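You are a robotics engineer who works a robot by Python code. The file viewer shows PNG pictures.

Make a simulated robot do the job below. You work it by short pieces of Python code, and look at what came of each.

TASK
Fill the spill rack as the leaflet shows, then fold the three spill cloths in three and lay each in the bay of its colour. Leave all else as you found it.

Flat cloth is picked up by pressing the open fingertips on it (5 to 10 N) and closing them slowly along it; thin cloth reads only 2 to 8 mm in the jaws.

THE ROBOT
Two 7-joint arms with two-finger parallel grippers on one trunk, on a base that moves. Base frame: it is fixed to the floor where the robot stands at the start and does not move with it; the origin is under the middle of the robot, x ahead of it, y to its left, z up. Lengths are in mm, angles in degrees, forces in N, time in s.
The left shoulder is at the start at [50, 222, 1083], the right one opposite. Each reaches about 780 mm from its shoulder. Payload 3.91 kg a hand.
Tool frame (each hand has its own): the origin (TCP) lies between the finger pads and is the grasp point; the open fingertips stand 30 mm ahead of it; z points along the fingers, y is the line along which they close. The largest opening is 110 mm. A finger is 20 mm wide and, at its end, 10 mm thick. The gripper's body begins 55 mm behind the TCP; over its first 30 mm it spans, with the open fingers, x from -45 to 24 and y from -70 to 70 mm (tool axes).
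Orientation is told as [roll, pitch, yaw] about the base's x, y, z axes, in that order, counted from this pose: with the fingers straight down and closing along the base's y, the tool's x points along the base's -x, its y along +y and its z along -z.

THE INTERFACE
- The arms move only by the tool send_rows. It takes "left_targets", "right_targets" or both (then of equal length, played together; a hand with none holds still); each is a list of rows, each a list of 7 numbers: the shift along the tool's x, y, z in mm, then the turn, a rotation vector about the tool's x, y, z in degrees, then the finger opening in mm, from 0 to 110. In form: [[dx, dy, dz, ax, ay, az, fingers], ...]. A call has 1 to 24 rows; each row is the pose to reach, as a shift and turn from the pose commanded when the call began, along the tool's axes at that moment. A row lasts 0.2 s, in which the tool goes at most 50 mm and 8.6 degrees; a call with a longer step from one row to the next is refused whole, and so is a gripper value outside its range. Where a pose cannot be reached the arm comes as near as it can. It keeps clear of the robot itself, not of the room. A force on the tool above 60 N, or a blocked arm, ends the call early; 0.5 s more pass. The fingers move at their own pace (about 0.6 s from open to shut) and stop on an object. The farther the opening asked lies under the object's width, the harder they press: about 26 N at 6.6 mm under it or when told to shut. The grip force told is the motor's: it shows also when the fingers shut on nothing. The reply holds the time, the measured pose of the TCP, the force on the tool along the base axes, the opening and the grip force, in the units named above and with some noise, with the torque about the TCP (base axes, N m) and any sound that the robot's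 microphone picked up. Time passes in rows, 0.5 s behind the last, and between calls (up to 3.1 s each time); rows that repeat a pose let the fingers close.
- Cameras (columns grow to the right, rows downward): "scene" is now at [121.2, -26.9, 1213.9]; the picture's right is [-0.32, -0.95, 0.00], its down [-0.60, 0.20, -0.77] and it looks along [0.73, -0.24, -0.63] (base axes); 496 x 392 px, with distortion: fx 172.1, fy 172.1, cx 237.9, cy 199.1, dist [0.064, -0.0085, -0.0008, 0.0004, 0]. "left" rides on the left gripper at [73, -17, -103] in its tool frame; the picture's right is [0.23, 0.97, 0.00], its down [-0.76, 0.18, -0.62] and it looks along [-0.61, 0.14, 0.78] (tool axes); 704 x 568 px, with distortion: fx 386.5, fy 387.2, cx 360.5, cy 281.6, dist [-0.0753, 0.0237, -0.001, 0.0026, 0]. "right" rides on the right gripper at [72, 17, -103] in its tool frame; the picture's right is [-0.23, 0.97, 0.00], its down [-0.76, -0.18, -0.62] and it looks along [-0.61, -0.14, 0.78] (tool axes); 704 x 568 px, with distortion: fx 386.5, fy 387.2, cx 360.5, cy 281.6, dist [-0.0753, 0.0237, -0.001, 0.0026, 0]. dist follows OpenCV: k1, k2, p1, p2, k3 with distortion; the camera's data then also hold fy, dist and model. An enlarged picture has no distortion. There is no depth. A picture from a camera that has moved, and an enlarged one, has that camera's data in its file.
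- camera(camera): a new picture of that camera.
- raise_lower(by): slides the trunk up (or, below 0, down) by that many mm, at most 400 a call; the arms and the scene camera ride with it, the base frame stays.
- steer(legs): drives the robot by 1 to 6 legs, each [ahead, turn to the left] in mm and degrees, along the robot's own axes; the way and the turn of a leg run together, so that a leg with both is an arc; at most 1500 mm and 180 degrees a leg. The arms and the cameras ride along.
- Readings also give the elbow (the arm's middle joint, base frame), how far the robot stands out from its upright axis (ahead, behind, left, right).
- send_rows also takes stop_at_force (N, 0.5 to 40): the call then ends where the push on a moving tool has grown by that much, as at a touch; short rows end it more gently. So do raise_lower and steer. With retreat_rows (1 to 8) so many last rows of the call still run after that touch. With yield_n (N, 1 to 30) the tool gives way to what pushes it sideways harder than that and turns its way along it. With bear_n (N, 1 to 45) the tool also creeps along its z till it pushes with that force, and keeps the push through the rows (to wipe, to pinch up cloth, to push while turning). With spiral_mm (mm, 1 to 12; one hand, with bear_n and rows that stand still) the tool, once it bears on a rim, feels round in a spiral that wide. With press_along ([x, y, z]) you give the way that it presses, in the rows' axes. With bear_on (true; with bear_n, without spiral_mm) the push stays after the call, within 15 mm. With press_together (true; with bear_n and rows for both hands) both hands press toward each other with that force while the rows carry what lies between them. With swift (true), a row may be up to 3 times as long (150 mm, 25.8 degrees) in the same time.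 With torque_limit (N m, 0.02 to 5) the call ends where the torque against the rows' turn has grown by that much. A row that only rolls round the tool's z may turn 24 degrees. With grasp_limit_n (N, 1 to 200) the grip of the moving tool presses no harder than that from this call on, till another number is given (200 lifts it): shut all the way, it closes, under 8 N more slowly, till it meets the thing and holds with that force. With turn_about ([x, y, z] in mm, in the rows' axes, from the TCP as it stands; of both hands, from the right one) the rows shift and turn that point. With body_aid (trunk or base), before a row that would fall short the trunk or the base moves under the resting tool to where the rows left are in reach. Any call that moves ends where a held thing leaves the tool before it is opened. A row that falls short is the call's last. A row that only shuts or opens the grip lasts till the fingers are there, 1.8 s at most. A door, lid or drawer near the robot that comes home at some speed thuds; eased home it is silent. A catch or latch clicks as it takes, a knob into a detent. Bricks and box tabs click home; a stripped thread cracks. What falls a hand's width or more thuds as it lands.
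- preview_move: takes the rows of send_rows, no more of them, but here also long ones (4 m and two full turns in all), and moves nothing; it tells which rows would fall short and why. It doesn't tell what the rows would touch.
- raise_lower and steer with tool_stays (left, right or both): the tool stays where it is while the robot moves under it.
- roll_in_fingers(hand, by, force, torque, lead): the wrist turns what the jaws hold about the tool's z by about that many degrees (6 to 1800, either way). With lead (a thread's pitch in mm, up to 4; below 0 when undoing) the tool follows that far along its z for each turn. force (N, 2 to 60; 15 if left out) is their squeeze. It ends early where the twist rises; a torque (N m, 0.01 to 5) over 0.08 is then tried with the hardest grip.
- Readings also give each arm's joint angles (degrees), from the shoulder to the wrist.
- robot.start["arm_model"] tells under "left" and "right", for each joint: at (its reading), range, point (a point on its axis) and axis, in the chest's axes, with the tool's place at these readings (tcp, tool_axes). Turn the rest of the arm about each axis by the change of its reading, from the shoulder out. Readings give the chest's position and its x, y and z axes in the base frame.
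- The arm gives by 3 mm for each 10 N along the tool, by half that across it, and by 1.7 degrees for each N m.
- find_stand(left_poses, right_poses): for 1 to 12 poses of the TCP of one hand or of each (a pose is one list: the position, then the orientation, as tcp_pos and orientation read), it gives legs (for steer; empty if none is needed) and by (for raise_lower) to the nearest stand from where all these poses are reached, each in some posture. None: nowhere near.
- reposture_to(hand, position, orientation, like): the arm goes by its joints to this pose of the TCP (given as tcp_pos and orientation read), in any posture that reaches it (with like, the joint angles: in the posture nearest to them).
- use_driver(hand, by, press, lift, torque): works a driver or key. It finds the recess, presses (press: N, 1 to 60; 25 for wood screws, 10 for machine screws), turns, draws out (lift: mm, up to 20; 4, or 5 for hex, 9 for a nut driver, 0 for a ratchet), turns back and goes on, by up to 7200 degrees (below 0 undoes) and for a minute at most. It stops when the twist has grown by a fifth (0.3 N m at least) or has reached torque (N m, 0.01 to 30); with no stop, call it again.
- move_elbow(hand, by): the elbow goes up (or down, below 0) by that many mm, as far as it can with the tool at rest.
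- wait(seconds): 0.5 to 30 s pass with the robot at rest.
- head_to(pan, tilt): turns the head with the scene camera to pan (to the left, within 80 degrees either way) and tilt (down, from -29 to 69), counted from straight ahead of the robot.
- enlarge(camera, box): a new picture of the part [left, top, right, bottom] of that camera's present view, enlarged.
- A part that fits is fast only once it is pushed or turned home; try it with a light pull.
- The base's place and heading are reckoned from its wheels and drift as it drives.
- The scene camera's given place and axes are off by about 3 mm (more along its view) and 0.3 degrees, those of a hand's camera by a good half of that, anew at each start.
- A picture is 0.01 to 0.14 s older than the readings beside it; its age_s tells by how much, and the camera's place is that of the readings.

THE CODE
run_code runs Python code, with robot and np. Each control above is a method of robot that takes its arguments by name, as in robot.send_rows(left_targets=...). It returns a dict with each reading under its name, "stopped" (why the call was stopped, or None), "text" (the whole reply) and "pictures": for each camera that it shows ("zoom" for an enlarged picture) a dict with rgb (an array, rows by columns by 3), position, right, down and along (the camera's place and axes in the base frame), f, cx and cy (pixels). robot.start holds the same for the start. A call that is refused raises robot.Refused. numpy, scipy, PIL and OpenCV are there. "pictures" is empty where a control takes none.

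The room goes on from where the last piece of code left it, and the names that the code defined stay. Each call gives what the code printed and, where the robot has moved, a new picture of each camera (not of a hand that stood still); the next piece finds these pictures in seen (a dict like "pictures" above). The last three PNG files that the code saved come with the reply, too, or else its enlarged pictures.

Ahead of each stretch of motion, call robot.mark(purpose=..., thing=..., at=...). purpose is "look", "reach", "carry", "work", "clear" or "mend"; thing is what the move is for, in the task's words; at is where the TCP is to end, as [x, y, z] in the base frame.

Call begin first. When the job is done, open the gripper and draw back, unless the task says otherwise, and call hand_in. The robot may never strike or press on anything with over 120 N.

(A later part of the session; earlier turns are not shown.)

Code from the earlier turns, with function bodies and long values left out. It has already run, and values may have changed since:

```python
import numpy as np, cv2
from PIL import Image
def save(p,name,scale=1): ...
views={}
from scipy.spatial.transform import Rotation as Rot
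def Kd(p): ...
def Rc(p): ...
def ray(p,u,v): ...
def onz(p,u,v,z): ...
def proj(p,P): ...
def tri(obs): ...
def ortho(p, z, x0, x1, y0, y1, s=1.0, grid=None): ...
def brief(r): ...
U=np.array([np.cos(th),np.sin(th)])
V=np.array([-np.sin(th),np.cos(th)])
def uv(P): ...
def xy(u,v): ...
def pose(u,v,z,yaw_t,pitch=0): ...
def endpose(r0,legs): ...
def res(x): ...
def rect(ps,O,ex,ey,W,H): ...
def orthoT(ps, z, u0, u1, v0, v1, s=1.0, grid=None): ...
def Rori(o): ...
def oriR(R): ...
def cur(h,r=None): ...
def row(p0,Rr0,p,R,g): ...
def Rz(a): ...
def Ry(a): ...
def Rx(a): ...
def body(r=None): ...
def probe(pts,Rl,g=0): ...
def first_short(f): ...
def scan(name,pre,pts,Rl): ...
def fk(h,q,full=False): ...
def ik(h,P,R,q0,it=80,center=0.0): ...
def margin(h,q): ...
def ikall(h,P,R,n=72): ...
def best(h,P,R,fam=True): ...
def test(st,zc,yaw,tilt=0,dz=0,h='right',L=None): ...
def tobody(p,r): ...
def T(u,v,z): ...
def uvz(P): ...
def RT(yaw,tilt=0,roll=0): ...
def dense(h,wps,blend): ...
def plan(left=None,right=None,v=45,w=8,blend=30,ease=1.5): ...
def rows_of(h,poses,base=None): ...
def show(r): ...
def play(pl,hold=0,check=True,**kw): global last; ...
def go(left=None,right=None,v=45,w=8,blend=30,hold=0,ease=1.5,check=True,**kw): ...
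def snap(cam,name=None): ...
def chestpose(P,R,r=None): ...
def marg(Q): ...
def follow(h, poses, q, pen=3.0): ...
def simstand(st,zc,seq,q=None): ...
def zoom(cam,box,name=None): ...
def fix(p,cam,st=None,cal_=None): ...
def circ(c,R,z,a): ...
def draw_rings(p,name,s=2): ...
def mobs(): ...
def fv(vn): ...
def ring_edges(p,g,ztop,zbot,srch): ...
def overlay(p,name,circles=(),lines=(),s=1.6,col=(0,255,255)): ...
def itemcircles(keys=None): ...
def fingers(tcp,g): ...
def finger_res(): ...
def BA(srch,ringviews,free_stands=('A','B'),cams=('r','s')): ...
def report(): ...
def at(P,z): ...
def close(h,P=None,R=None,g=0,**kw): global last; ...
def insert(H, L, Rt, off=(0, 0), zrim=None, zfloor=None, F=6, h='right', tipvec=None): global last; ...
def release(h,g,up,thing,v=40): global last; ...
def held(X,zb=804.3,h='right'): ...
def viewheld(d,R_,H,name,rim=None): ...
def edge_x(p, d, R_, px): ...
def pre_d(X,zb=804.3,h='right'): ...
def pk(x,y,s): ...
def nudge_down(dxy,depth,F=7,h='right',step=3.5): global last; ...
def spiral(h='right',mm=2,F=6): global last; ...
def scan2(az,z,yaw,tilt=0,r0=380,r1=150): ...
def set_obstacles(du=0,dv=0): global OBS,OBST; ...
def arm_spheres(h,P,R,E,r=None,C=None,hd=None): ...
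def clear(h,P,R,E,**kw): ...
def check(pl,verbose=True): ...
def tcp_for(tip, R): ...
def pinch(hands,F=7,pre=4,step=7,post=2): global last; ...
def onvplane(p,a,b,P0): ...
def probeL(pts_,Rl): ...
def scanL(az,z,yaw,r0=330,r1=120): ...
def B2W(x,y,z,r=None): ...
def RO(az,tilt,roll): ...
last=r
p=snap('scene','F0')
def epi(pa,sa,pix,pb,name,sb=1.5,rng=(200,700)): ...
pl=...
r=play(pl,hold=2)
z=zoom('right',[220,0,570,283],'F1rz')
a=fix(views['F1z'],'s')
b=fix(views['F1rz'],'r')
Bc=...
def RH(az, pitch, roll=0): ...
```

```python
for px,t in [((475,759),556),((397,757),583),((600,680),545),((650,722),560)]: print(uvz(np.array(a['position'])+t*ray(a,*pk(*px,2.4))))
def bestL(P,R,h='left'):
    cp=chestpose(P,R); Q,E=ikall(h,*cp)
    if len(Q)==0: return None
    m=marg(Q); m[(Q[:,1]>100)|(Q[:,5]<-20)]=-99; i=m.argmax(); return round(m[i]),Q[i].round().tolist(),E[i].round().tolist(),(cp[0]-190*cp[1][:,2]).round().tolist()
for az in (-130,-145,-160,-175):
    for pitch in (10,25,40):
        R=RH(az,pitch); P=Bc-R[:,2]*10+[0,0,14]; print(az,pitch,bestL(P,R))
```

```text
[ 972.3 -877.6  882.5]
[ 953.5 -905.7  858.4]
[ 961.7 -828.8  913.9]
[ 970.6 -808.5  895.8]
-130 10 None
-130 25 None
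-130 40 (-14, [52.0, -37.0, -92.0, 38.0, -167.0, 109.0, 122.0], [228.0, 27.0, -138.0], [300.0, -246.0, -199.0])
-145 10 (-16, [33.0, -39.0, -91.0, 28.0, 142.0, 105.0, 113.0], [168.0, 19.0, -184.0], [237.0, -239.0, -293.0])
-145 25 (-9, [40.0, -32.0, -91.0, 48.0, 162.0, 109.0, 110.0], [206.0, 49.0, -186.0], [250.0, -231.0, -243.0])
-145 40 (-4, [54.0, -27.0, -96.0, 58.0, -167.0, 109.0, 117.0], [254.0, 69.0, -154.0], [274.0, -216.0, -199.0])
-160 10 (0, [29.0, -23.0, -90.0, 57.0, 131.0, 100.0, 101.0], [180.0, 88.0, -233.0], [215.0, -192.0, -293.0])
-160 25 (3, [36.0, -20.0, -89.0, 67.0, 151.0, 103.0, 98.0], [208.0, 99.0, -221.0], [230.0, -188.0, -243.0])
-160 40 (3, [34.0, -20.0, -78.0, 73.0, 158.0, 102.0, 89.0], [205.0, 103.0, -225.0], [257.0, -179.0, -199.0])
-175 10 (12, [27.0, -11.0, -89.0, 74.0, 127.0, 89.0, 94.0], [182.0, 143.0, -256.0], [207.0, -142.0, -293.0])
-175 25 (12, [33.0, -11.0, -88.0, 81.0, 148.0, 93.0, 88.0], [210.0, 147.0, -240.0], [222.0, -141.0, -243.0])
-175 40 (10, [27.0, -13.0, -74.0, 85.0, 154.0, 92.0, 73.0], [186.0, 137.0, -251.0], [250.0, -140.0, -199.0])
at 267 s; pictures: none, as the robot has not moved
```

```python
robot.mark(purpose='work',thing='green cloth',at=T(825,-845,895).tolist())
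pl=plan(right=[(T(950,-855,1050),RT(-112),0),(T(895,-850,975),RT(-75),0),(T(825,-845,895),RT(-30),0)],v=20,blend=25); check(pl)
r=play(pl,hold=1); print(r['right_joint angles'])
snap('scene','F2'); z=zoom('scene',[205,170,335,285],'F2z'); save(z,'a.png',2.4); snap('right','F2r')
```

```text
right rows 15 clear (121, 'shelf', 'cam') row 15 margin 4 end q [92.0, 14.0, -129.0, 59.0, -65.0, 59.0, 69.0] elbow [1030.8 -700.1 1226.5]
t270.5 | R [825.3, -845.0, 896.2] ori [-0.1, 0.2, -30.0] F [-0.8, -0.1, -0.3] g 2.5/26N  ["right joints allow a turn about the tool's z of: [110.0, -240.0]", 'stops so far: 1']
[88.8, 16.9, -120.6, 59.3, -74.2, 63.0, 71.5]
at 271 s; pictures: scene, right, a.png
```

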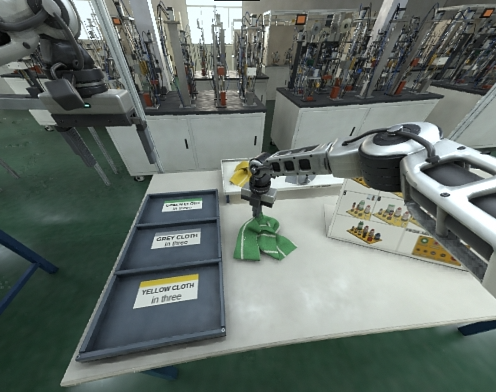

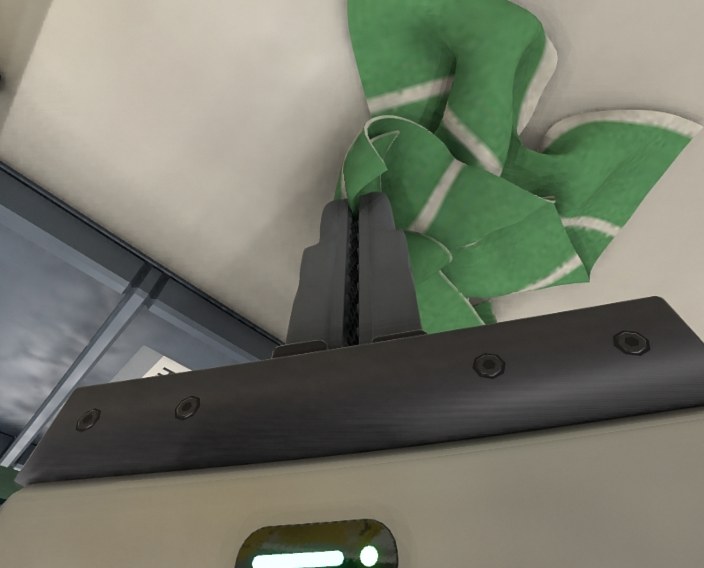

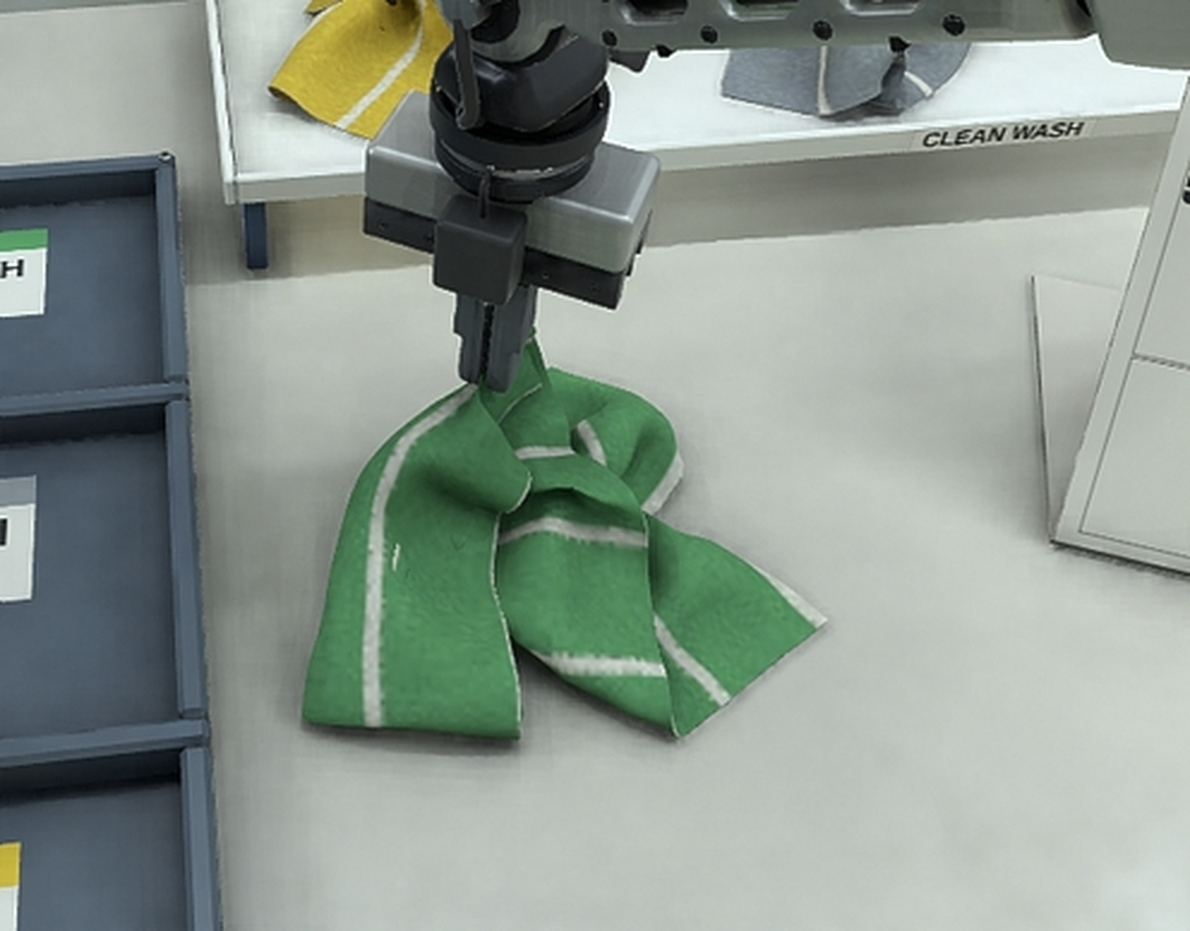

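```python
a=fix(views['F2z'],'s')
for n,px in dict(B=(519,740),e1=(375,728),fold=(305,722),hem=(516,660),body=(512,640)).items(): print(n,uvz(onz(a,*pk(*px,2.4),803)))
def RL(yaw,tilt=0,az=180):
    # tool yawed by yaw (table), then leaned so that the fingers point toward az by tilt
    ax=Rz(az-14.8)@np.array([0,-1.,0]); return Rot.from_rotvec(np.radians(tilt)*ax).as_matrix()@RT(yaw)
Bc=onz(a,*pk(519,740,2.4),803)
Rg=RL(0,18); print(Rg[:,2],uvz(Rg[:,2]*100))
robot.mark(purpose='reach',thing='green cloth, second corner',at=(Bc+T(-14,-30,30)).tolist())
pl=plan(left=[(T(960,-1060,1090),RL(270,5),60),(Bc+T(5,-35,115),Rg,40)],blend=100,w=8.3); check(pl)
show.hands=('left','right')
r=play(pl); print(r['left_joint angles'])
p=snap('left','F3l'); save(p,'a.png',1.5)
Image.fromarray(np.hstack([orthoT([fix(p,'l')],803,850,1050,-980,-760,3,50),orthoT([a],803,850,1050,-980,-760,3,50)])).save('b.png')
```

```text
B [ 975.  -851.9  803. ]
e1 [ 964. -911.  803.]
fold [ 958.5 -939.9  803. ]
hem [ 938.1 -846.1  803. ]
body [ 928.2 -846.   803. ]
[-0.29876486  0.07893708 -0.95105652] [-30.9   0.  -95.1]
left rows 23 clear (127, 'bays', 'body') row 23 margin 9 end q [60.0, -2.0, -83.0, 88.0, -139.0, 94.0, 82.0] elbow [ 1087.4 -1170.8  1079.6]
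Traceback (most recent call last):
  File "code93", line 12, in <module>
    r=play(pl); print(r['left_joint angles'])
  File "code23", line 56, in play
    r=robot.send_rows(**args,**kw); last=r
Refused: row 3 steps farther than a row can; nothing moved
at 271 s; pictures: scene
```

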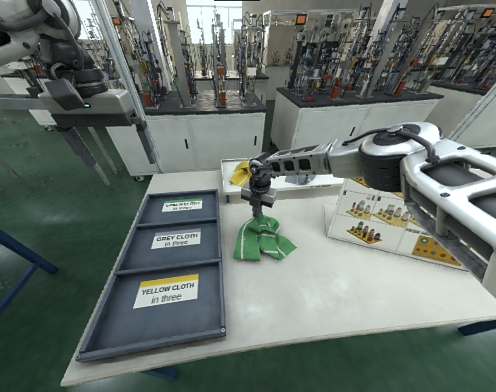

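```python
def rows_of(h,poses,base=None):
    p0,Rr=base or cur(h); out=[]; prev=np.zeros(3)
    for q in poses:
        rw=np.array(row(p0,Rr,*q),float); v=rw[3:6]; n=np.linalg.norm(v)
        if n>90:
            v2=v*(n-360)/n
            if np.linalg.norm(v2-prev)<np.linalg.norm(v-prev): rw[3:6]=v2
        prev=rw[3:6].copy(); out.append([float(x) for x in rw])
    return out
pl=plan(left=[(T(960,-1060,1090),RL(270,5),60),(Bc+T(5,-35,115),Rg,40)],blend=100,w=7.9); check(pl)
r=play(pl); print(r['left_joint angles'])
p=snap('left','F3l'); save(p,'a.png',1.5)
Image.fromarray(np.hstack([orthoT([fix(p,'l')],803,850,1050,-980,-760,3,50),orthoT([a],803,850,1050,-980,-760,3,50)])).save('b.png')
```

```text
left rows 24 clear (127, 'bays', 'body') row 24 margin 9 end q [57.0, -3.0, -80.0, 88.0, -142.0, 95.0, 80.0] elbow [ 1094.2 -1168.6  1068.6]
t276.1 | L [982.1, -886.3, 920.8] ori [-0.1, 17.9, -0.0] F [0.3, -1.0, 0.5] g 39.8/0N | R [825.3, -844.9, 896.4] ori [-0.2, 0.3, -30.1] F [0.3, 0.1, -1.2] g 2.5/26N  ["left joints allow a turn about the tool's z of: [270.0, -110.0]", 'stops so far: 1']
[77.7, -2.7, -101.0, 88.4, -120.5, 80.4, 94.1]
at 276 s; pictures: scene, left, a.png, b.png
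```

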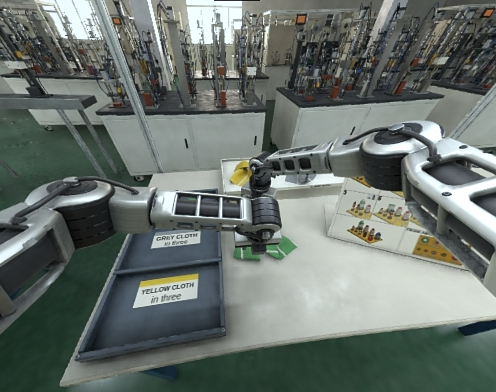

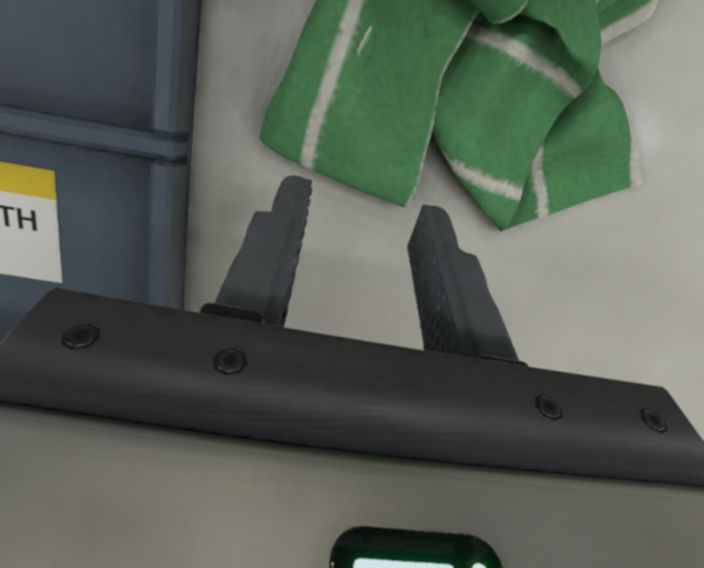

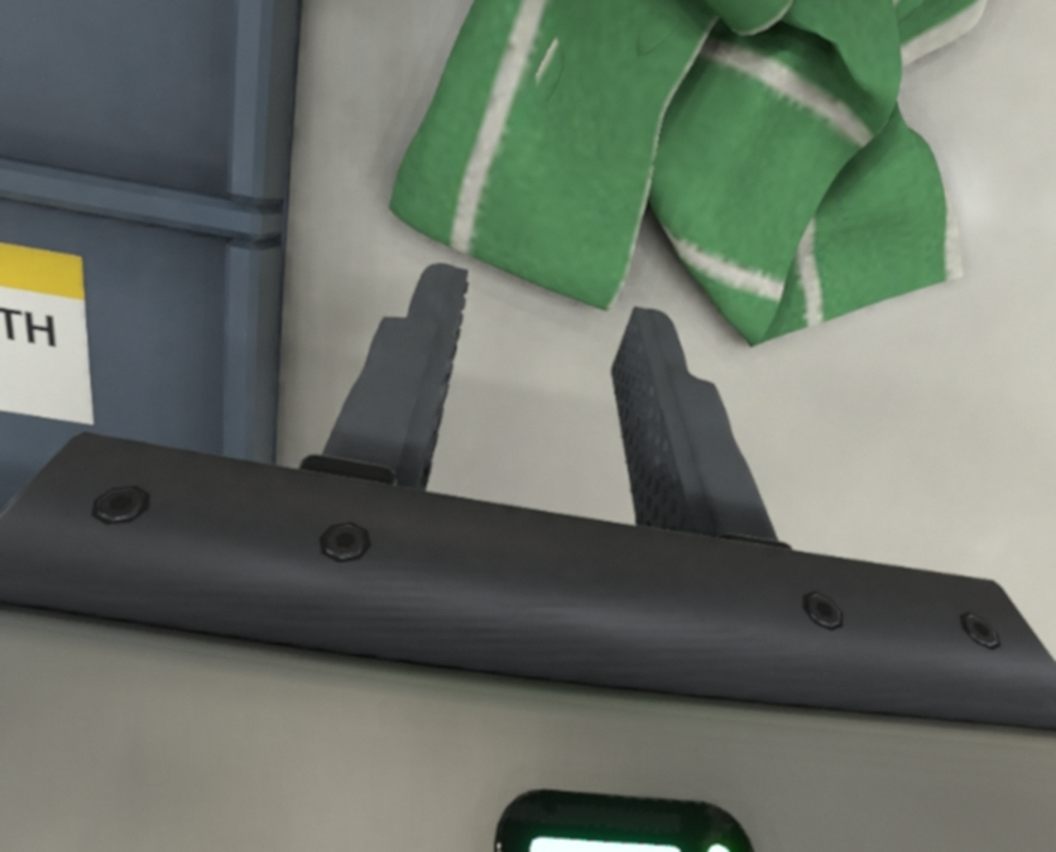

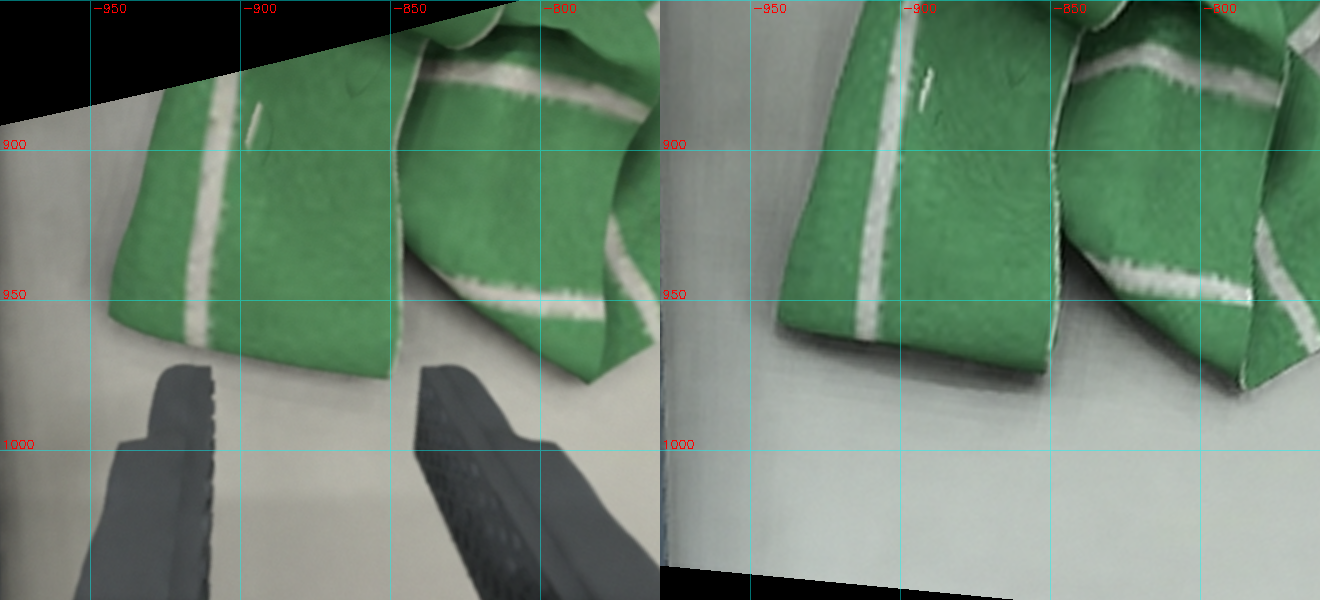

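```python
Rg=RL(-9,15); P=tcp_for(T(960,-876,801+5),Rg)
r=go(left=[(P,Rg,34)],v=30)
r=pinch('left',F=7,pre=2,step=7,post=3)
p=snap('left','F4l'); save(p,'a.png',1.5)
```

```text
t277.6 | L [956.6, -872.9, 836.3] ori [-2.5, 15.1, -9.5] F [-0.3, -0.9, 1.3] g 32.6/0N | R [825.3, -845.0, 896.5] ori [-0.2, 0.3, -30.1] F [0.0, 0.3, -0.7] g 2.5/26N  ["left joints allow a turn about the tool's z of: [250.0, -120.0]", 'stops so far: 1']
t285.4 | L [956.3, -875.1, 833.7] ori [-2.1, 15.0, -9.4] F [0.3, -0.2, 5.9] g 7.3/4N | R [825.6, -844.9, 896.7] ori [-0.2, 0.3, -30.1] F [-0.2, 0.0, 0.2] g 2.5/26N  ["left joints allow a turn about the tool's z of: [250.0, -120.0]", 'stops so far: 1']
at 285 s; pictures: scene, left, a.png
```

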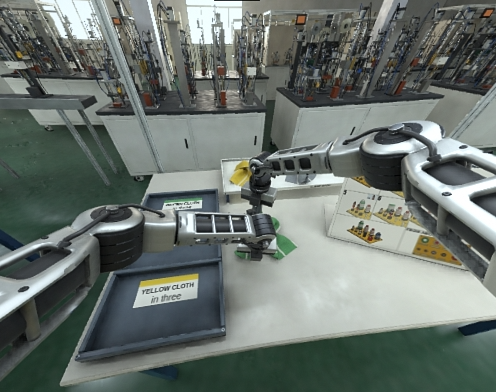

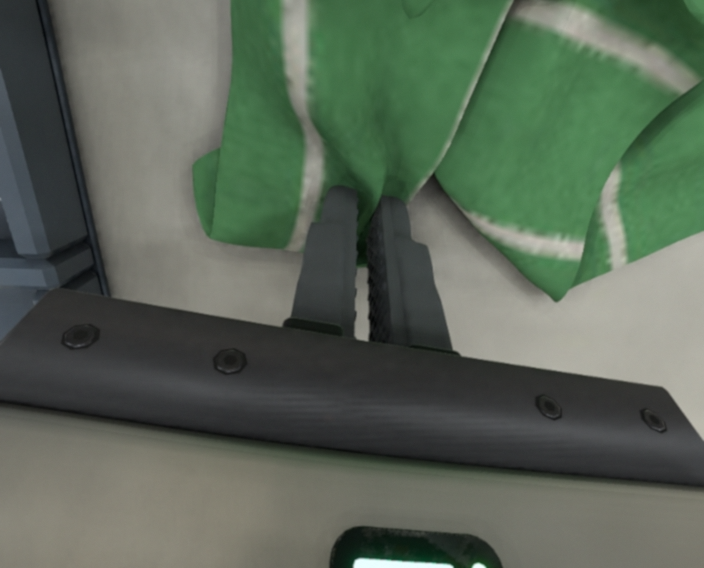

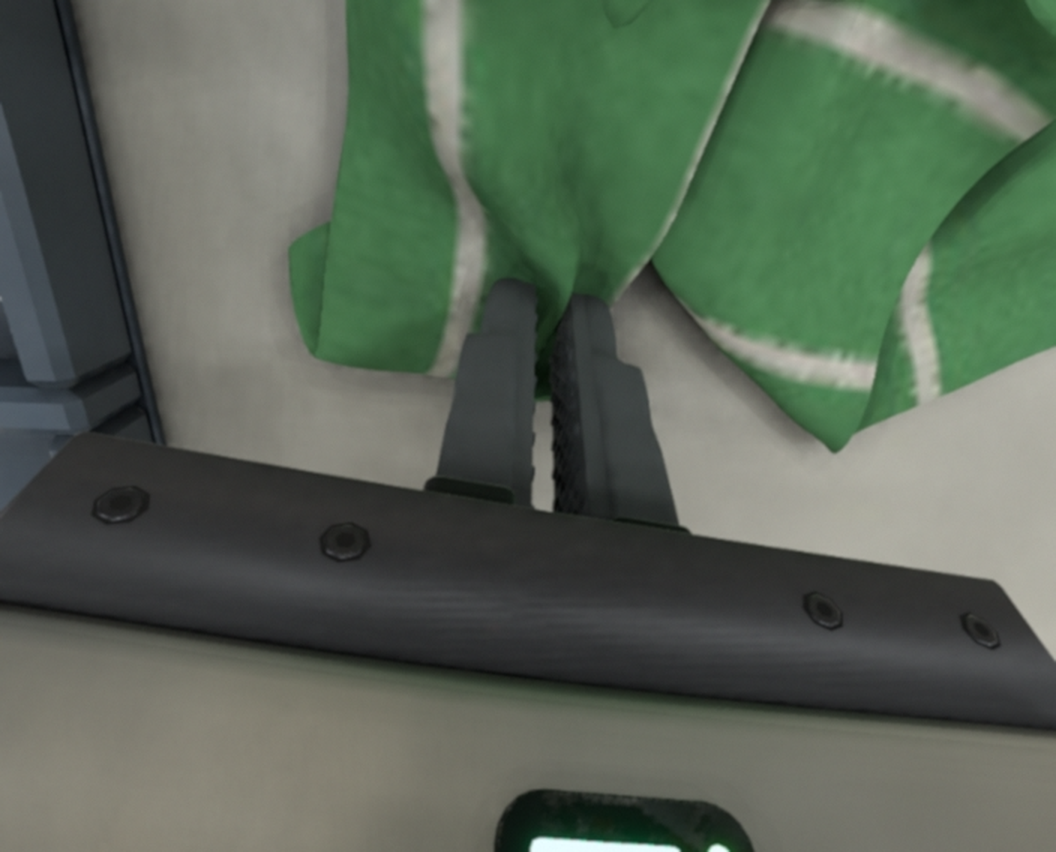

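```python
robot.mark(purpose='work',thing='green cloth',at=T(1000,-810,1200).tolist())
PL,RLc=cur('left'); PR,RRc=cur('right')
pl=plan(left=[(T(962,-885,900),RL(-20,12),0),(T(985,-900,1060),RL(-55,5),0),(T(1000,-903,1200),RL(-90,0),0)],
        right=[(T(815,-812,935),RL(-38,0),0),(T(890,-745,1070),RL(-60,0),0),(T(1000,-717,1200),RL(-88,0),0)],v=[22,35,35],blend=40)
check(pl); pl={'left':[(PL,RLc,0)]*2+pl['left'],'right':[(PR,RRc,0)]*2+pl['right']}
r=play(pl,hold=1); print(r['left_joint angles'],r['right_joint angles'])
p=snap('scene','F5'); save(p,'a.png',2.4)
```

```text
left rows 14 clear (67, 'bays', 'body') row 1 margin 8 end q [104.0, -2.0, -75.0, 79.0, -79.0, 107.0, -8.0] elbow [ 1058.  -1171.9  1302.3]
right rows 14 clear (128, 'shelf', 'cam') row 1 margin 22 end q [144.0, 57.0, -124.0, 111.0, -60.0, 93.0, 137.0] elbow [1201.6 -512.1 1363. ]
t289.2 | L [1001.5, -896.6, 1199.5] ori [0.1, 1.1, -90.5] F [4.4, 14.7, -0.3] g 2.1/26N | R [997.0, -720.9, 1201.1] ori [0.4, -1.1, -87.5] F [-3.5, -13.7, -0.4] g 2.5/26N  ["left joints allow a turn about the tool's z of: [160.0, -210.0]", "right joints allow a turn about the tool's z of: [40.0, -310.0]", 'stops so far: 1']
[109.6, -1.3, -81.9, 79.0, -71.7, 99.8, -9.4] [142.3, 56.4, -122.3, 110.0, -59.6, 93.3, 136.5]
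at 290 s; pictures: scene, right, left, a.png
```

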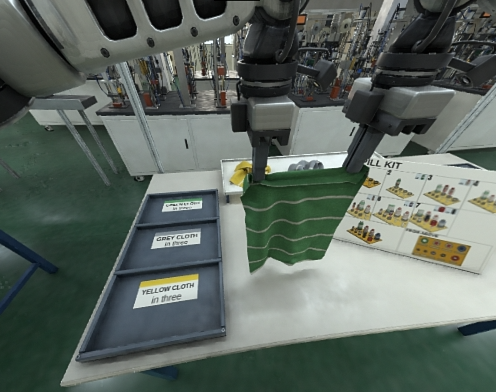

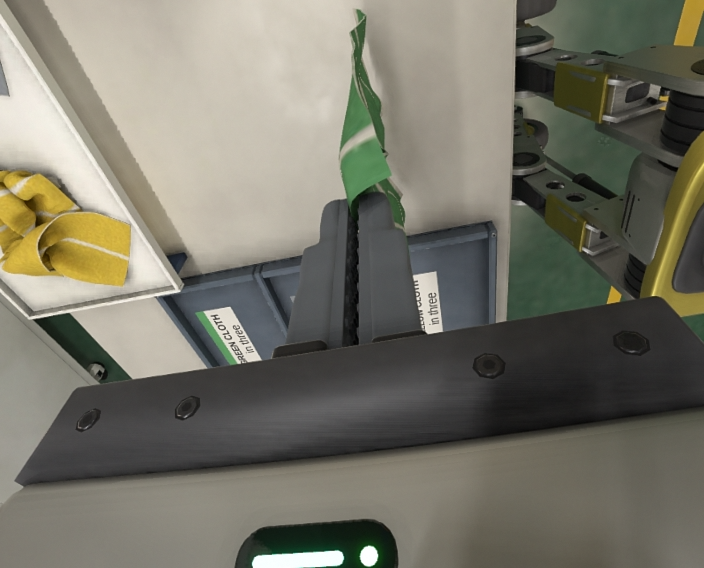

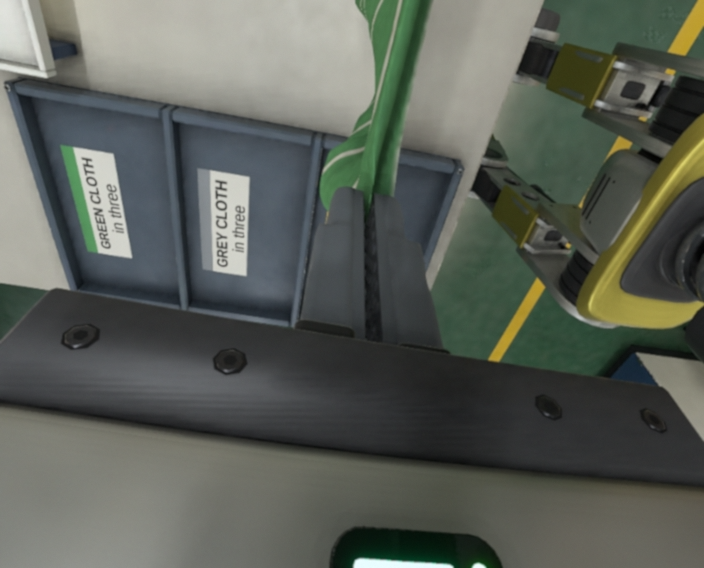

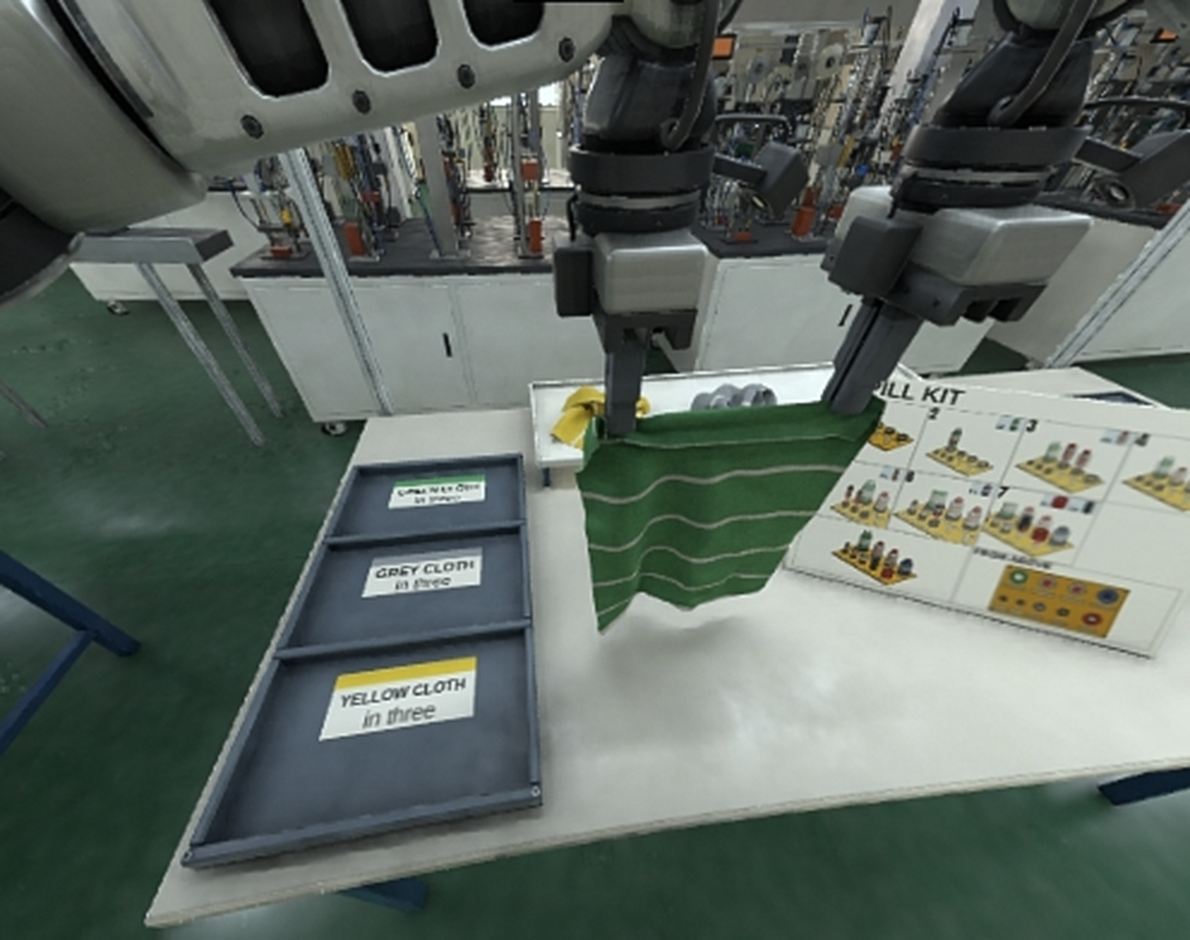

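```python
z=zoom('scene',[230,150,380,270],'F5z'); save(z,'a.png',2.4); a=fix(z,'s')
def onu(p,x,y,u):
    o=np.array(p['position']); d=ray(p,x,y); n=np.array([*U,0]); return o+d*(u-o@n)/(d@n)
def planeU(ps,u,v0,v1,z0,z1,s=2,grid=50):
    vs=np.arange(v0,v1,1/s); zs=np.arange(z1,z0,-1/s); Z,Vv=np.meshgrid(zs,vs,indexing='ij')
    P=np.stack([u*U[0]+Vv*V[0],u*U[1]+Vv*V[1],Z],-1); q=proj(ps,P.reshape(-1,3)).reshape(Z.shape+(2,)).astype(np.float32)
    im=cv2.remap(np.ascontiguousarray(ps['rgb']),q[...,0],q[...,1],cv2.INTER_CUBIC)
    for zz in np.arange(np.ceil(z0/grid)*grid,z1,grid):
        r_=int((z1-zz)*s); cv2.line(im,(0,r_),(im.shape[1],r_),(0,255,255),1); cv2.putText(im,str(int(zz)),(2,r_-2),0,0.4,(255,0,0),1)
    for vv in np.arange(np.ceil(v0/grid)*grid,v1,grid):
        c_=int((vv-v0)*s); cv2.line(im,(c_,0),(c_,im.shape[0]),(0,255,255),1); cv2.putText(im,str(int(vv)),(c_+2,12),0,0.4,(255,0,0),1)
    return im
Image.fromarray(planeU(a,999,-980,-640,780,1230)).save('b.png')
```

```text
at 293 s; pictures: a.png, b.png
```

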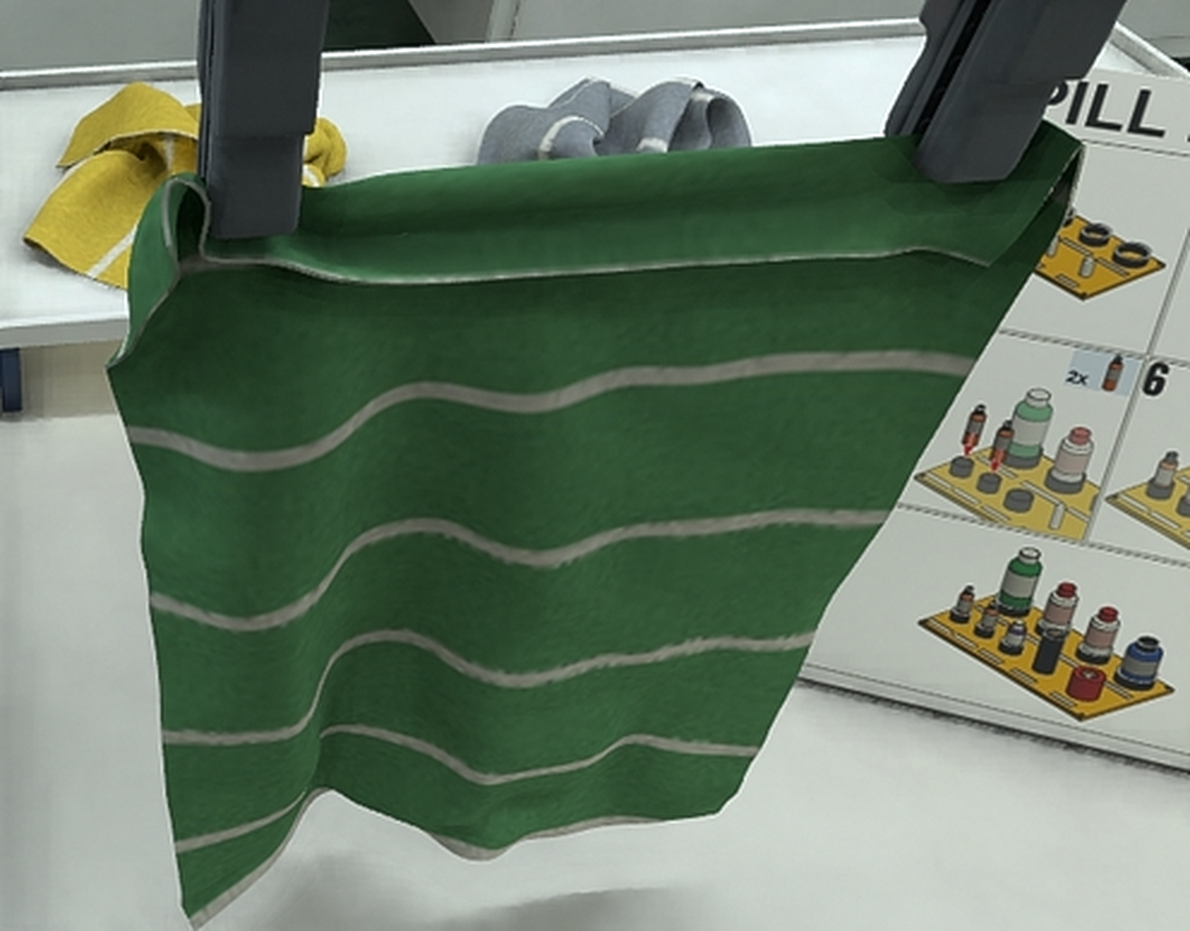

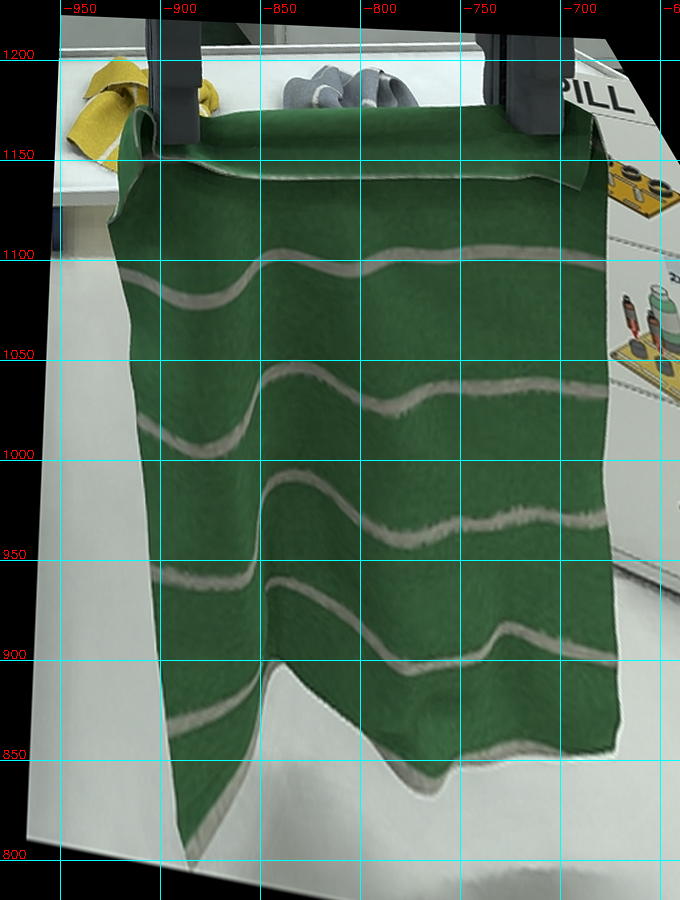

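```python
ps=snap('scene','s_now'); pl_=snap('left','l_now'); pr_=snap('right','r_now')
save(ps,'s.png',2); save(pl_,'l.png'); save(pr_,'r.png')
show(last)
print(last['text'])
```

```text
t289.2 | L [1001.5, -896.6, 1199.5] ori [0.1, 1.1, -90.5] F [4.4, 14.7, -0.3] g 2.1/26N | R [997.0, -720.9, 1201.1] ori [0.4, -1.1, -87.5] F [-3.5, -13.7, -0.4] g 2.5/26N  ["left joints allow a turn about the tool's z of: [160.0, -210.0]", "right joints allow a turn about the tool's z of: [40.0, -310.0]", 'stops so far: 1']
t: 289.2
left_tcp_pos: [739.2, -1122.7, 1199.5]
left_orientation: [0.1, 1.1, -105.3]
left_wrist_force: [4.4, 14.7, -0.3]
left_moment: [0.42, -0.1, 0.0]
left_grip_width: 2.1
left_grip_force: 26.0
left_joint angles: [109.6, -1.3, -81.9, 79.0, -71.7, 99.8, -9.4]
left_elbow: [726.3, -1408.7, 1326.5]
right_tcp_pos: [779.8, -951.7, 1201.1]
right_orientation: [0.4, -1.1, -102.3]
right_wrist_force: [-3.5, -13.7, -0.4]
right_moment: [-0.38, 0.06, 0.01]
right_grip_width: 2.5
right_grip_force: 26.2
right_joint angles: [142.3, 56.4, -122.3, 110.0, -59.6, 93.3, 136.5]
right_elbow: [1028.6, -800.3, 1364.4]
left joints allow a turn about the tool's z of: [160.0, -210.0]
right joints allow a turn about the tool's z of: [40.0, -310.0]
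trunk travel left (down, up): [-468.0, 14.0]
robot x, y, heading: [1089.8, -1284.9, 167.8]
stands out: [437.0, 293.0, 293.0, 533.0]
chest position: [1092.5, -1286.3, 1226.8]
chest axes: [[-0.9767, 0.2146, -0.0001], [-0.2146, -0.9767, 0.0], [-0.0001, 0.0001, 1.0]]
head pan, tilt: [-7.9, 41.9]
stops so far: 1
at 293 s; pictures: s.png, l.png, r.png
```

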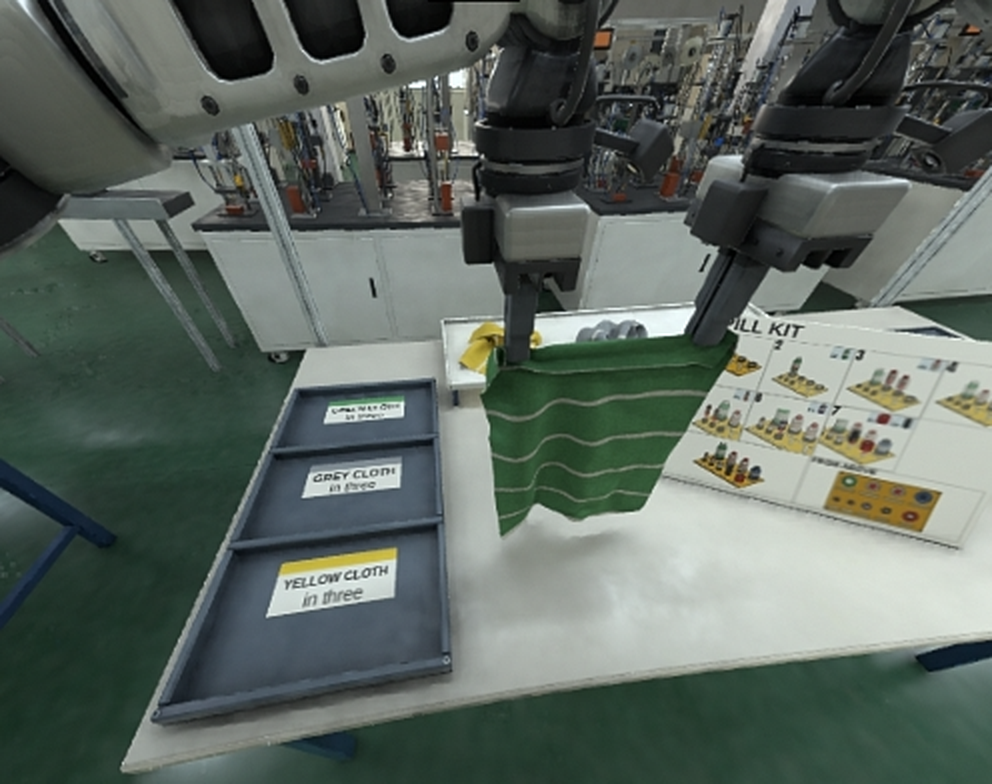

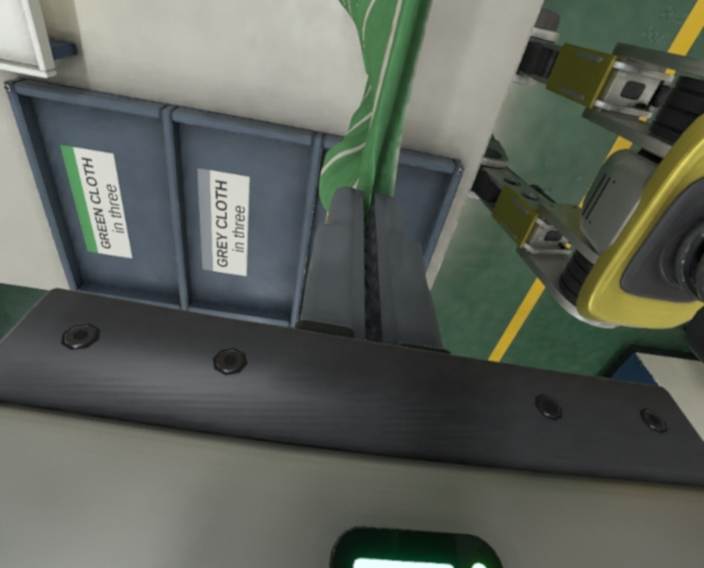

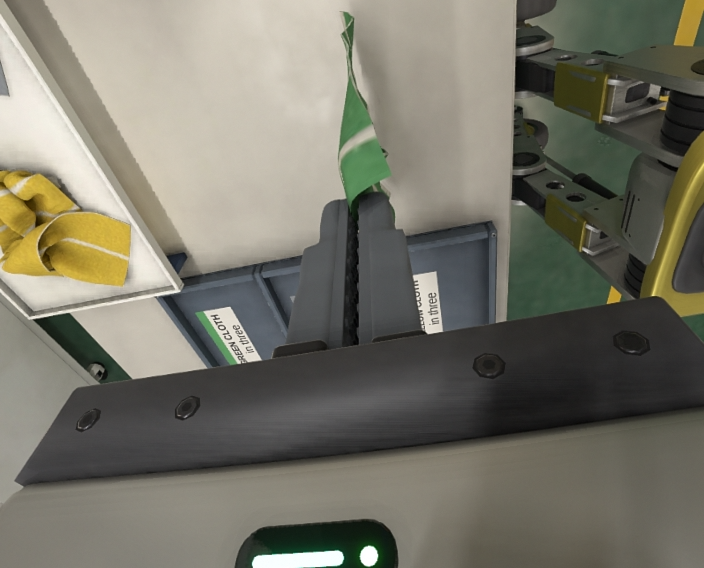

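```python
zl=zoom('left',[430,0,704,380],'zl_body'); zr=zoom('right',[450,0,704,380],'zr_body')
save(zl,'zl.png'); save(zr,'zr.png')
zs=zoom('scene',[60,160,260,380],'zs_bays'); save(zs,'zs.png')
print(zl['rgb'].shape,zr['rgb'].shape,zs['rgb'].shape)
print(robot.start.keys())
```

```text
(570, 704, 3) (570, 704, 3) (388, 496, 3)
dict_keys(['stopped', 'text', 't', 'left_tcp_pos', 'left_orientation', 'left_wrist_force', 'left_moment', 'left_grip_width', 'left_grip_force', 'left_joint angles', 'left_elbow', 'right_tcp_pos', 'right_orientation', 'right_wrist_force', 'right_moment', 'right_grip_width', 'right_grip_force', 'right_joint angles', 'right_elbow', 'trunk travel left (down, up)', 'robot x, y, heading', 'stands out', 'chest position', 'chest axes', 'head pan, tilt', 'pictures', 'arm_model'])
at 293 s; pictures: zl.png, zr.png, zs.png
```

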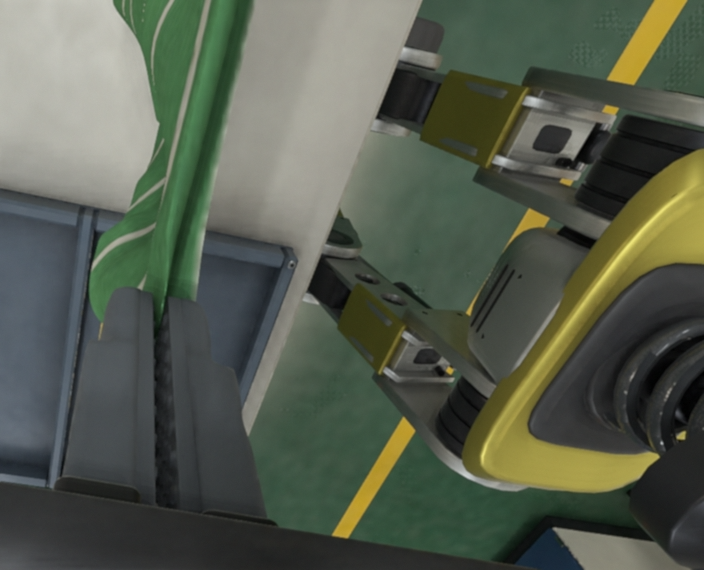

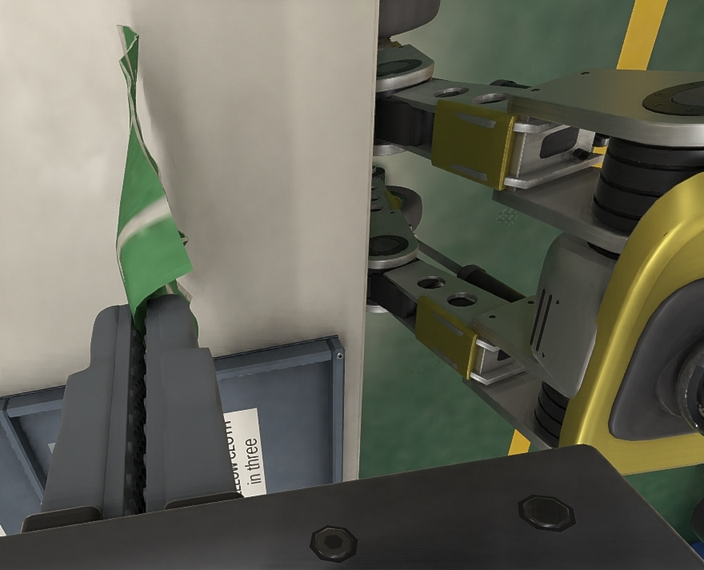

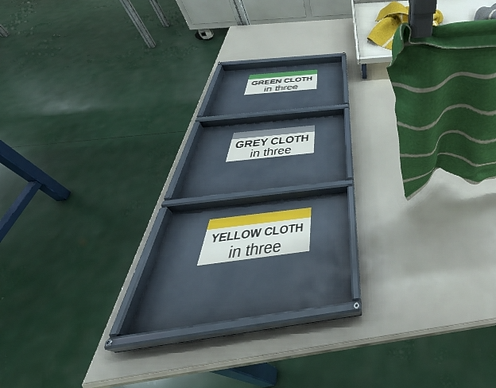

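```python
A=fix(zl,'l'); B=fix(zr,'r')
for nm,a,b in [('Rplate1',(451,71),(437,99)),('Rplate2',(529,88),(516,109)),('Rplate3',(490,167),(502,190)),('Rplate4',(420,138),(432,163)),('Lplate1',(357,283),(424,296)),('Lplate2',(404,317),(477,327)),('Lplate3',(380,375),(466,379)),('slot top',(514,268),(546,290)),('slot bot',(478,333),(538,357)),('R inner plate tip',(473,180),(492,197)),('R outer plate tip',(527,72),(510,103)),('screw',(289,264),(339,354))]:
    X,e=tri([(A,*a),(B,*b)]); print(nm,uvz(X),e)
im=orthoT([fix(zs,'s')],832,540,1230,-1380,-940,s=1.3,grid=50); Image.fromarray(im).save('o1.png')
im=orthoT([fix(views['l_now'],'l')],832,540,1230,-1380,-940,s=1.3,grid=50); Image.fromarray(im).save('o2.png')
im=orthoT([fix(views['l_now'],'l')],804,540,1230,-1380,-940,s=1.3,grid=50); Image.fromarray(im).save('o3.png')
```

```text
Rplate1 [1305.8 -813.1  627.3] [2.7, 2.7]
Rplate2 [1336.9 -811.   723.8] [1.7, 1.7]
Rplate3 [1326.9 -876.   747.7] [1.8, 1.8]
Rplate4 [1305.9 -877.3  632.3] [1.3, 1.3]
Lplate1 [ 1318.4 -1050.8   627.6] [1.3, 1.3]
Lplate2 [ 1339.1 -1042.9   730.2] [1.1, 1.1]
Lplate3 [ 1339.9 -1115.9   737.9] [2.8, 2.8]
slot top [1328.5 -932.9  851. ] [3.3, 3.3]
slot bot [1320.1 -987.7  873.9] [0.4, 0.4]
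R inner plate tip [1334.1 -893.   720.1] [2.1, 2.1]
R outer plate tip [1322.3 -801.2  735.2] [0.3, 0.3]
screw [1149.9 -979.1  831.5] [0.2, 0.2]
at 293 s; pictures: o1.png, o2.png, o3.png
```

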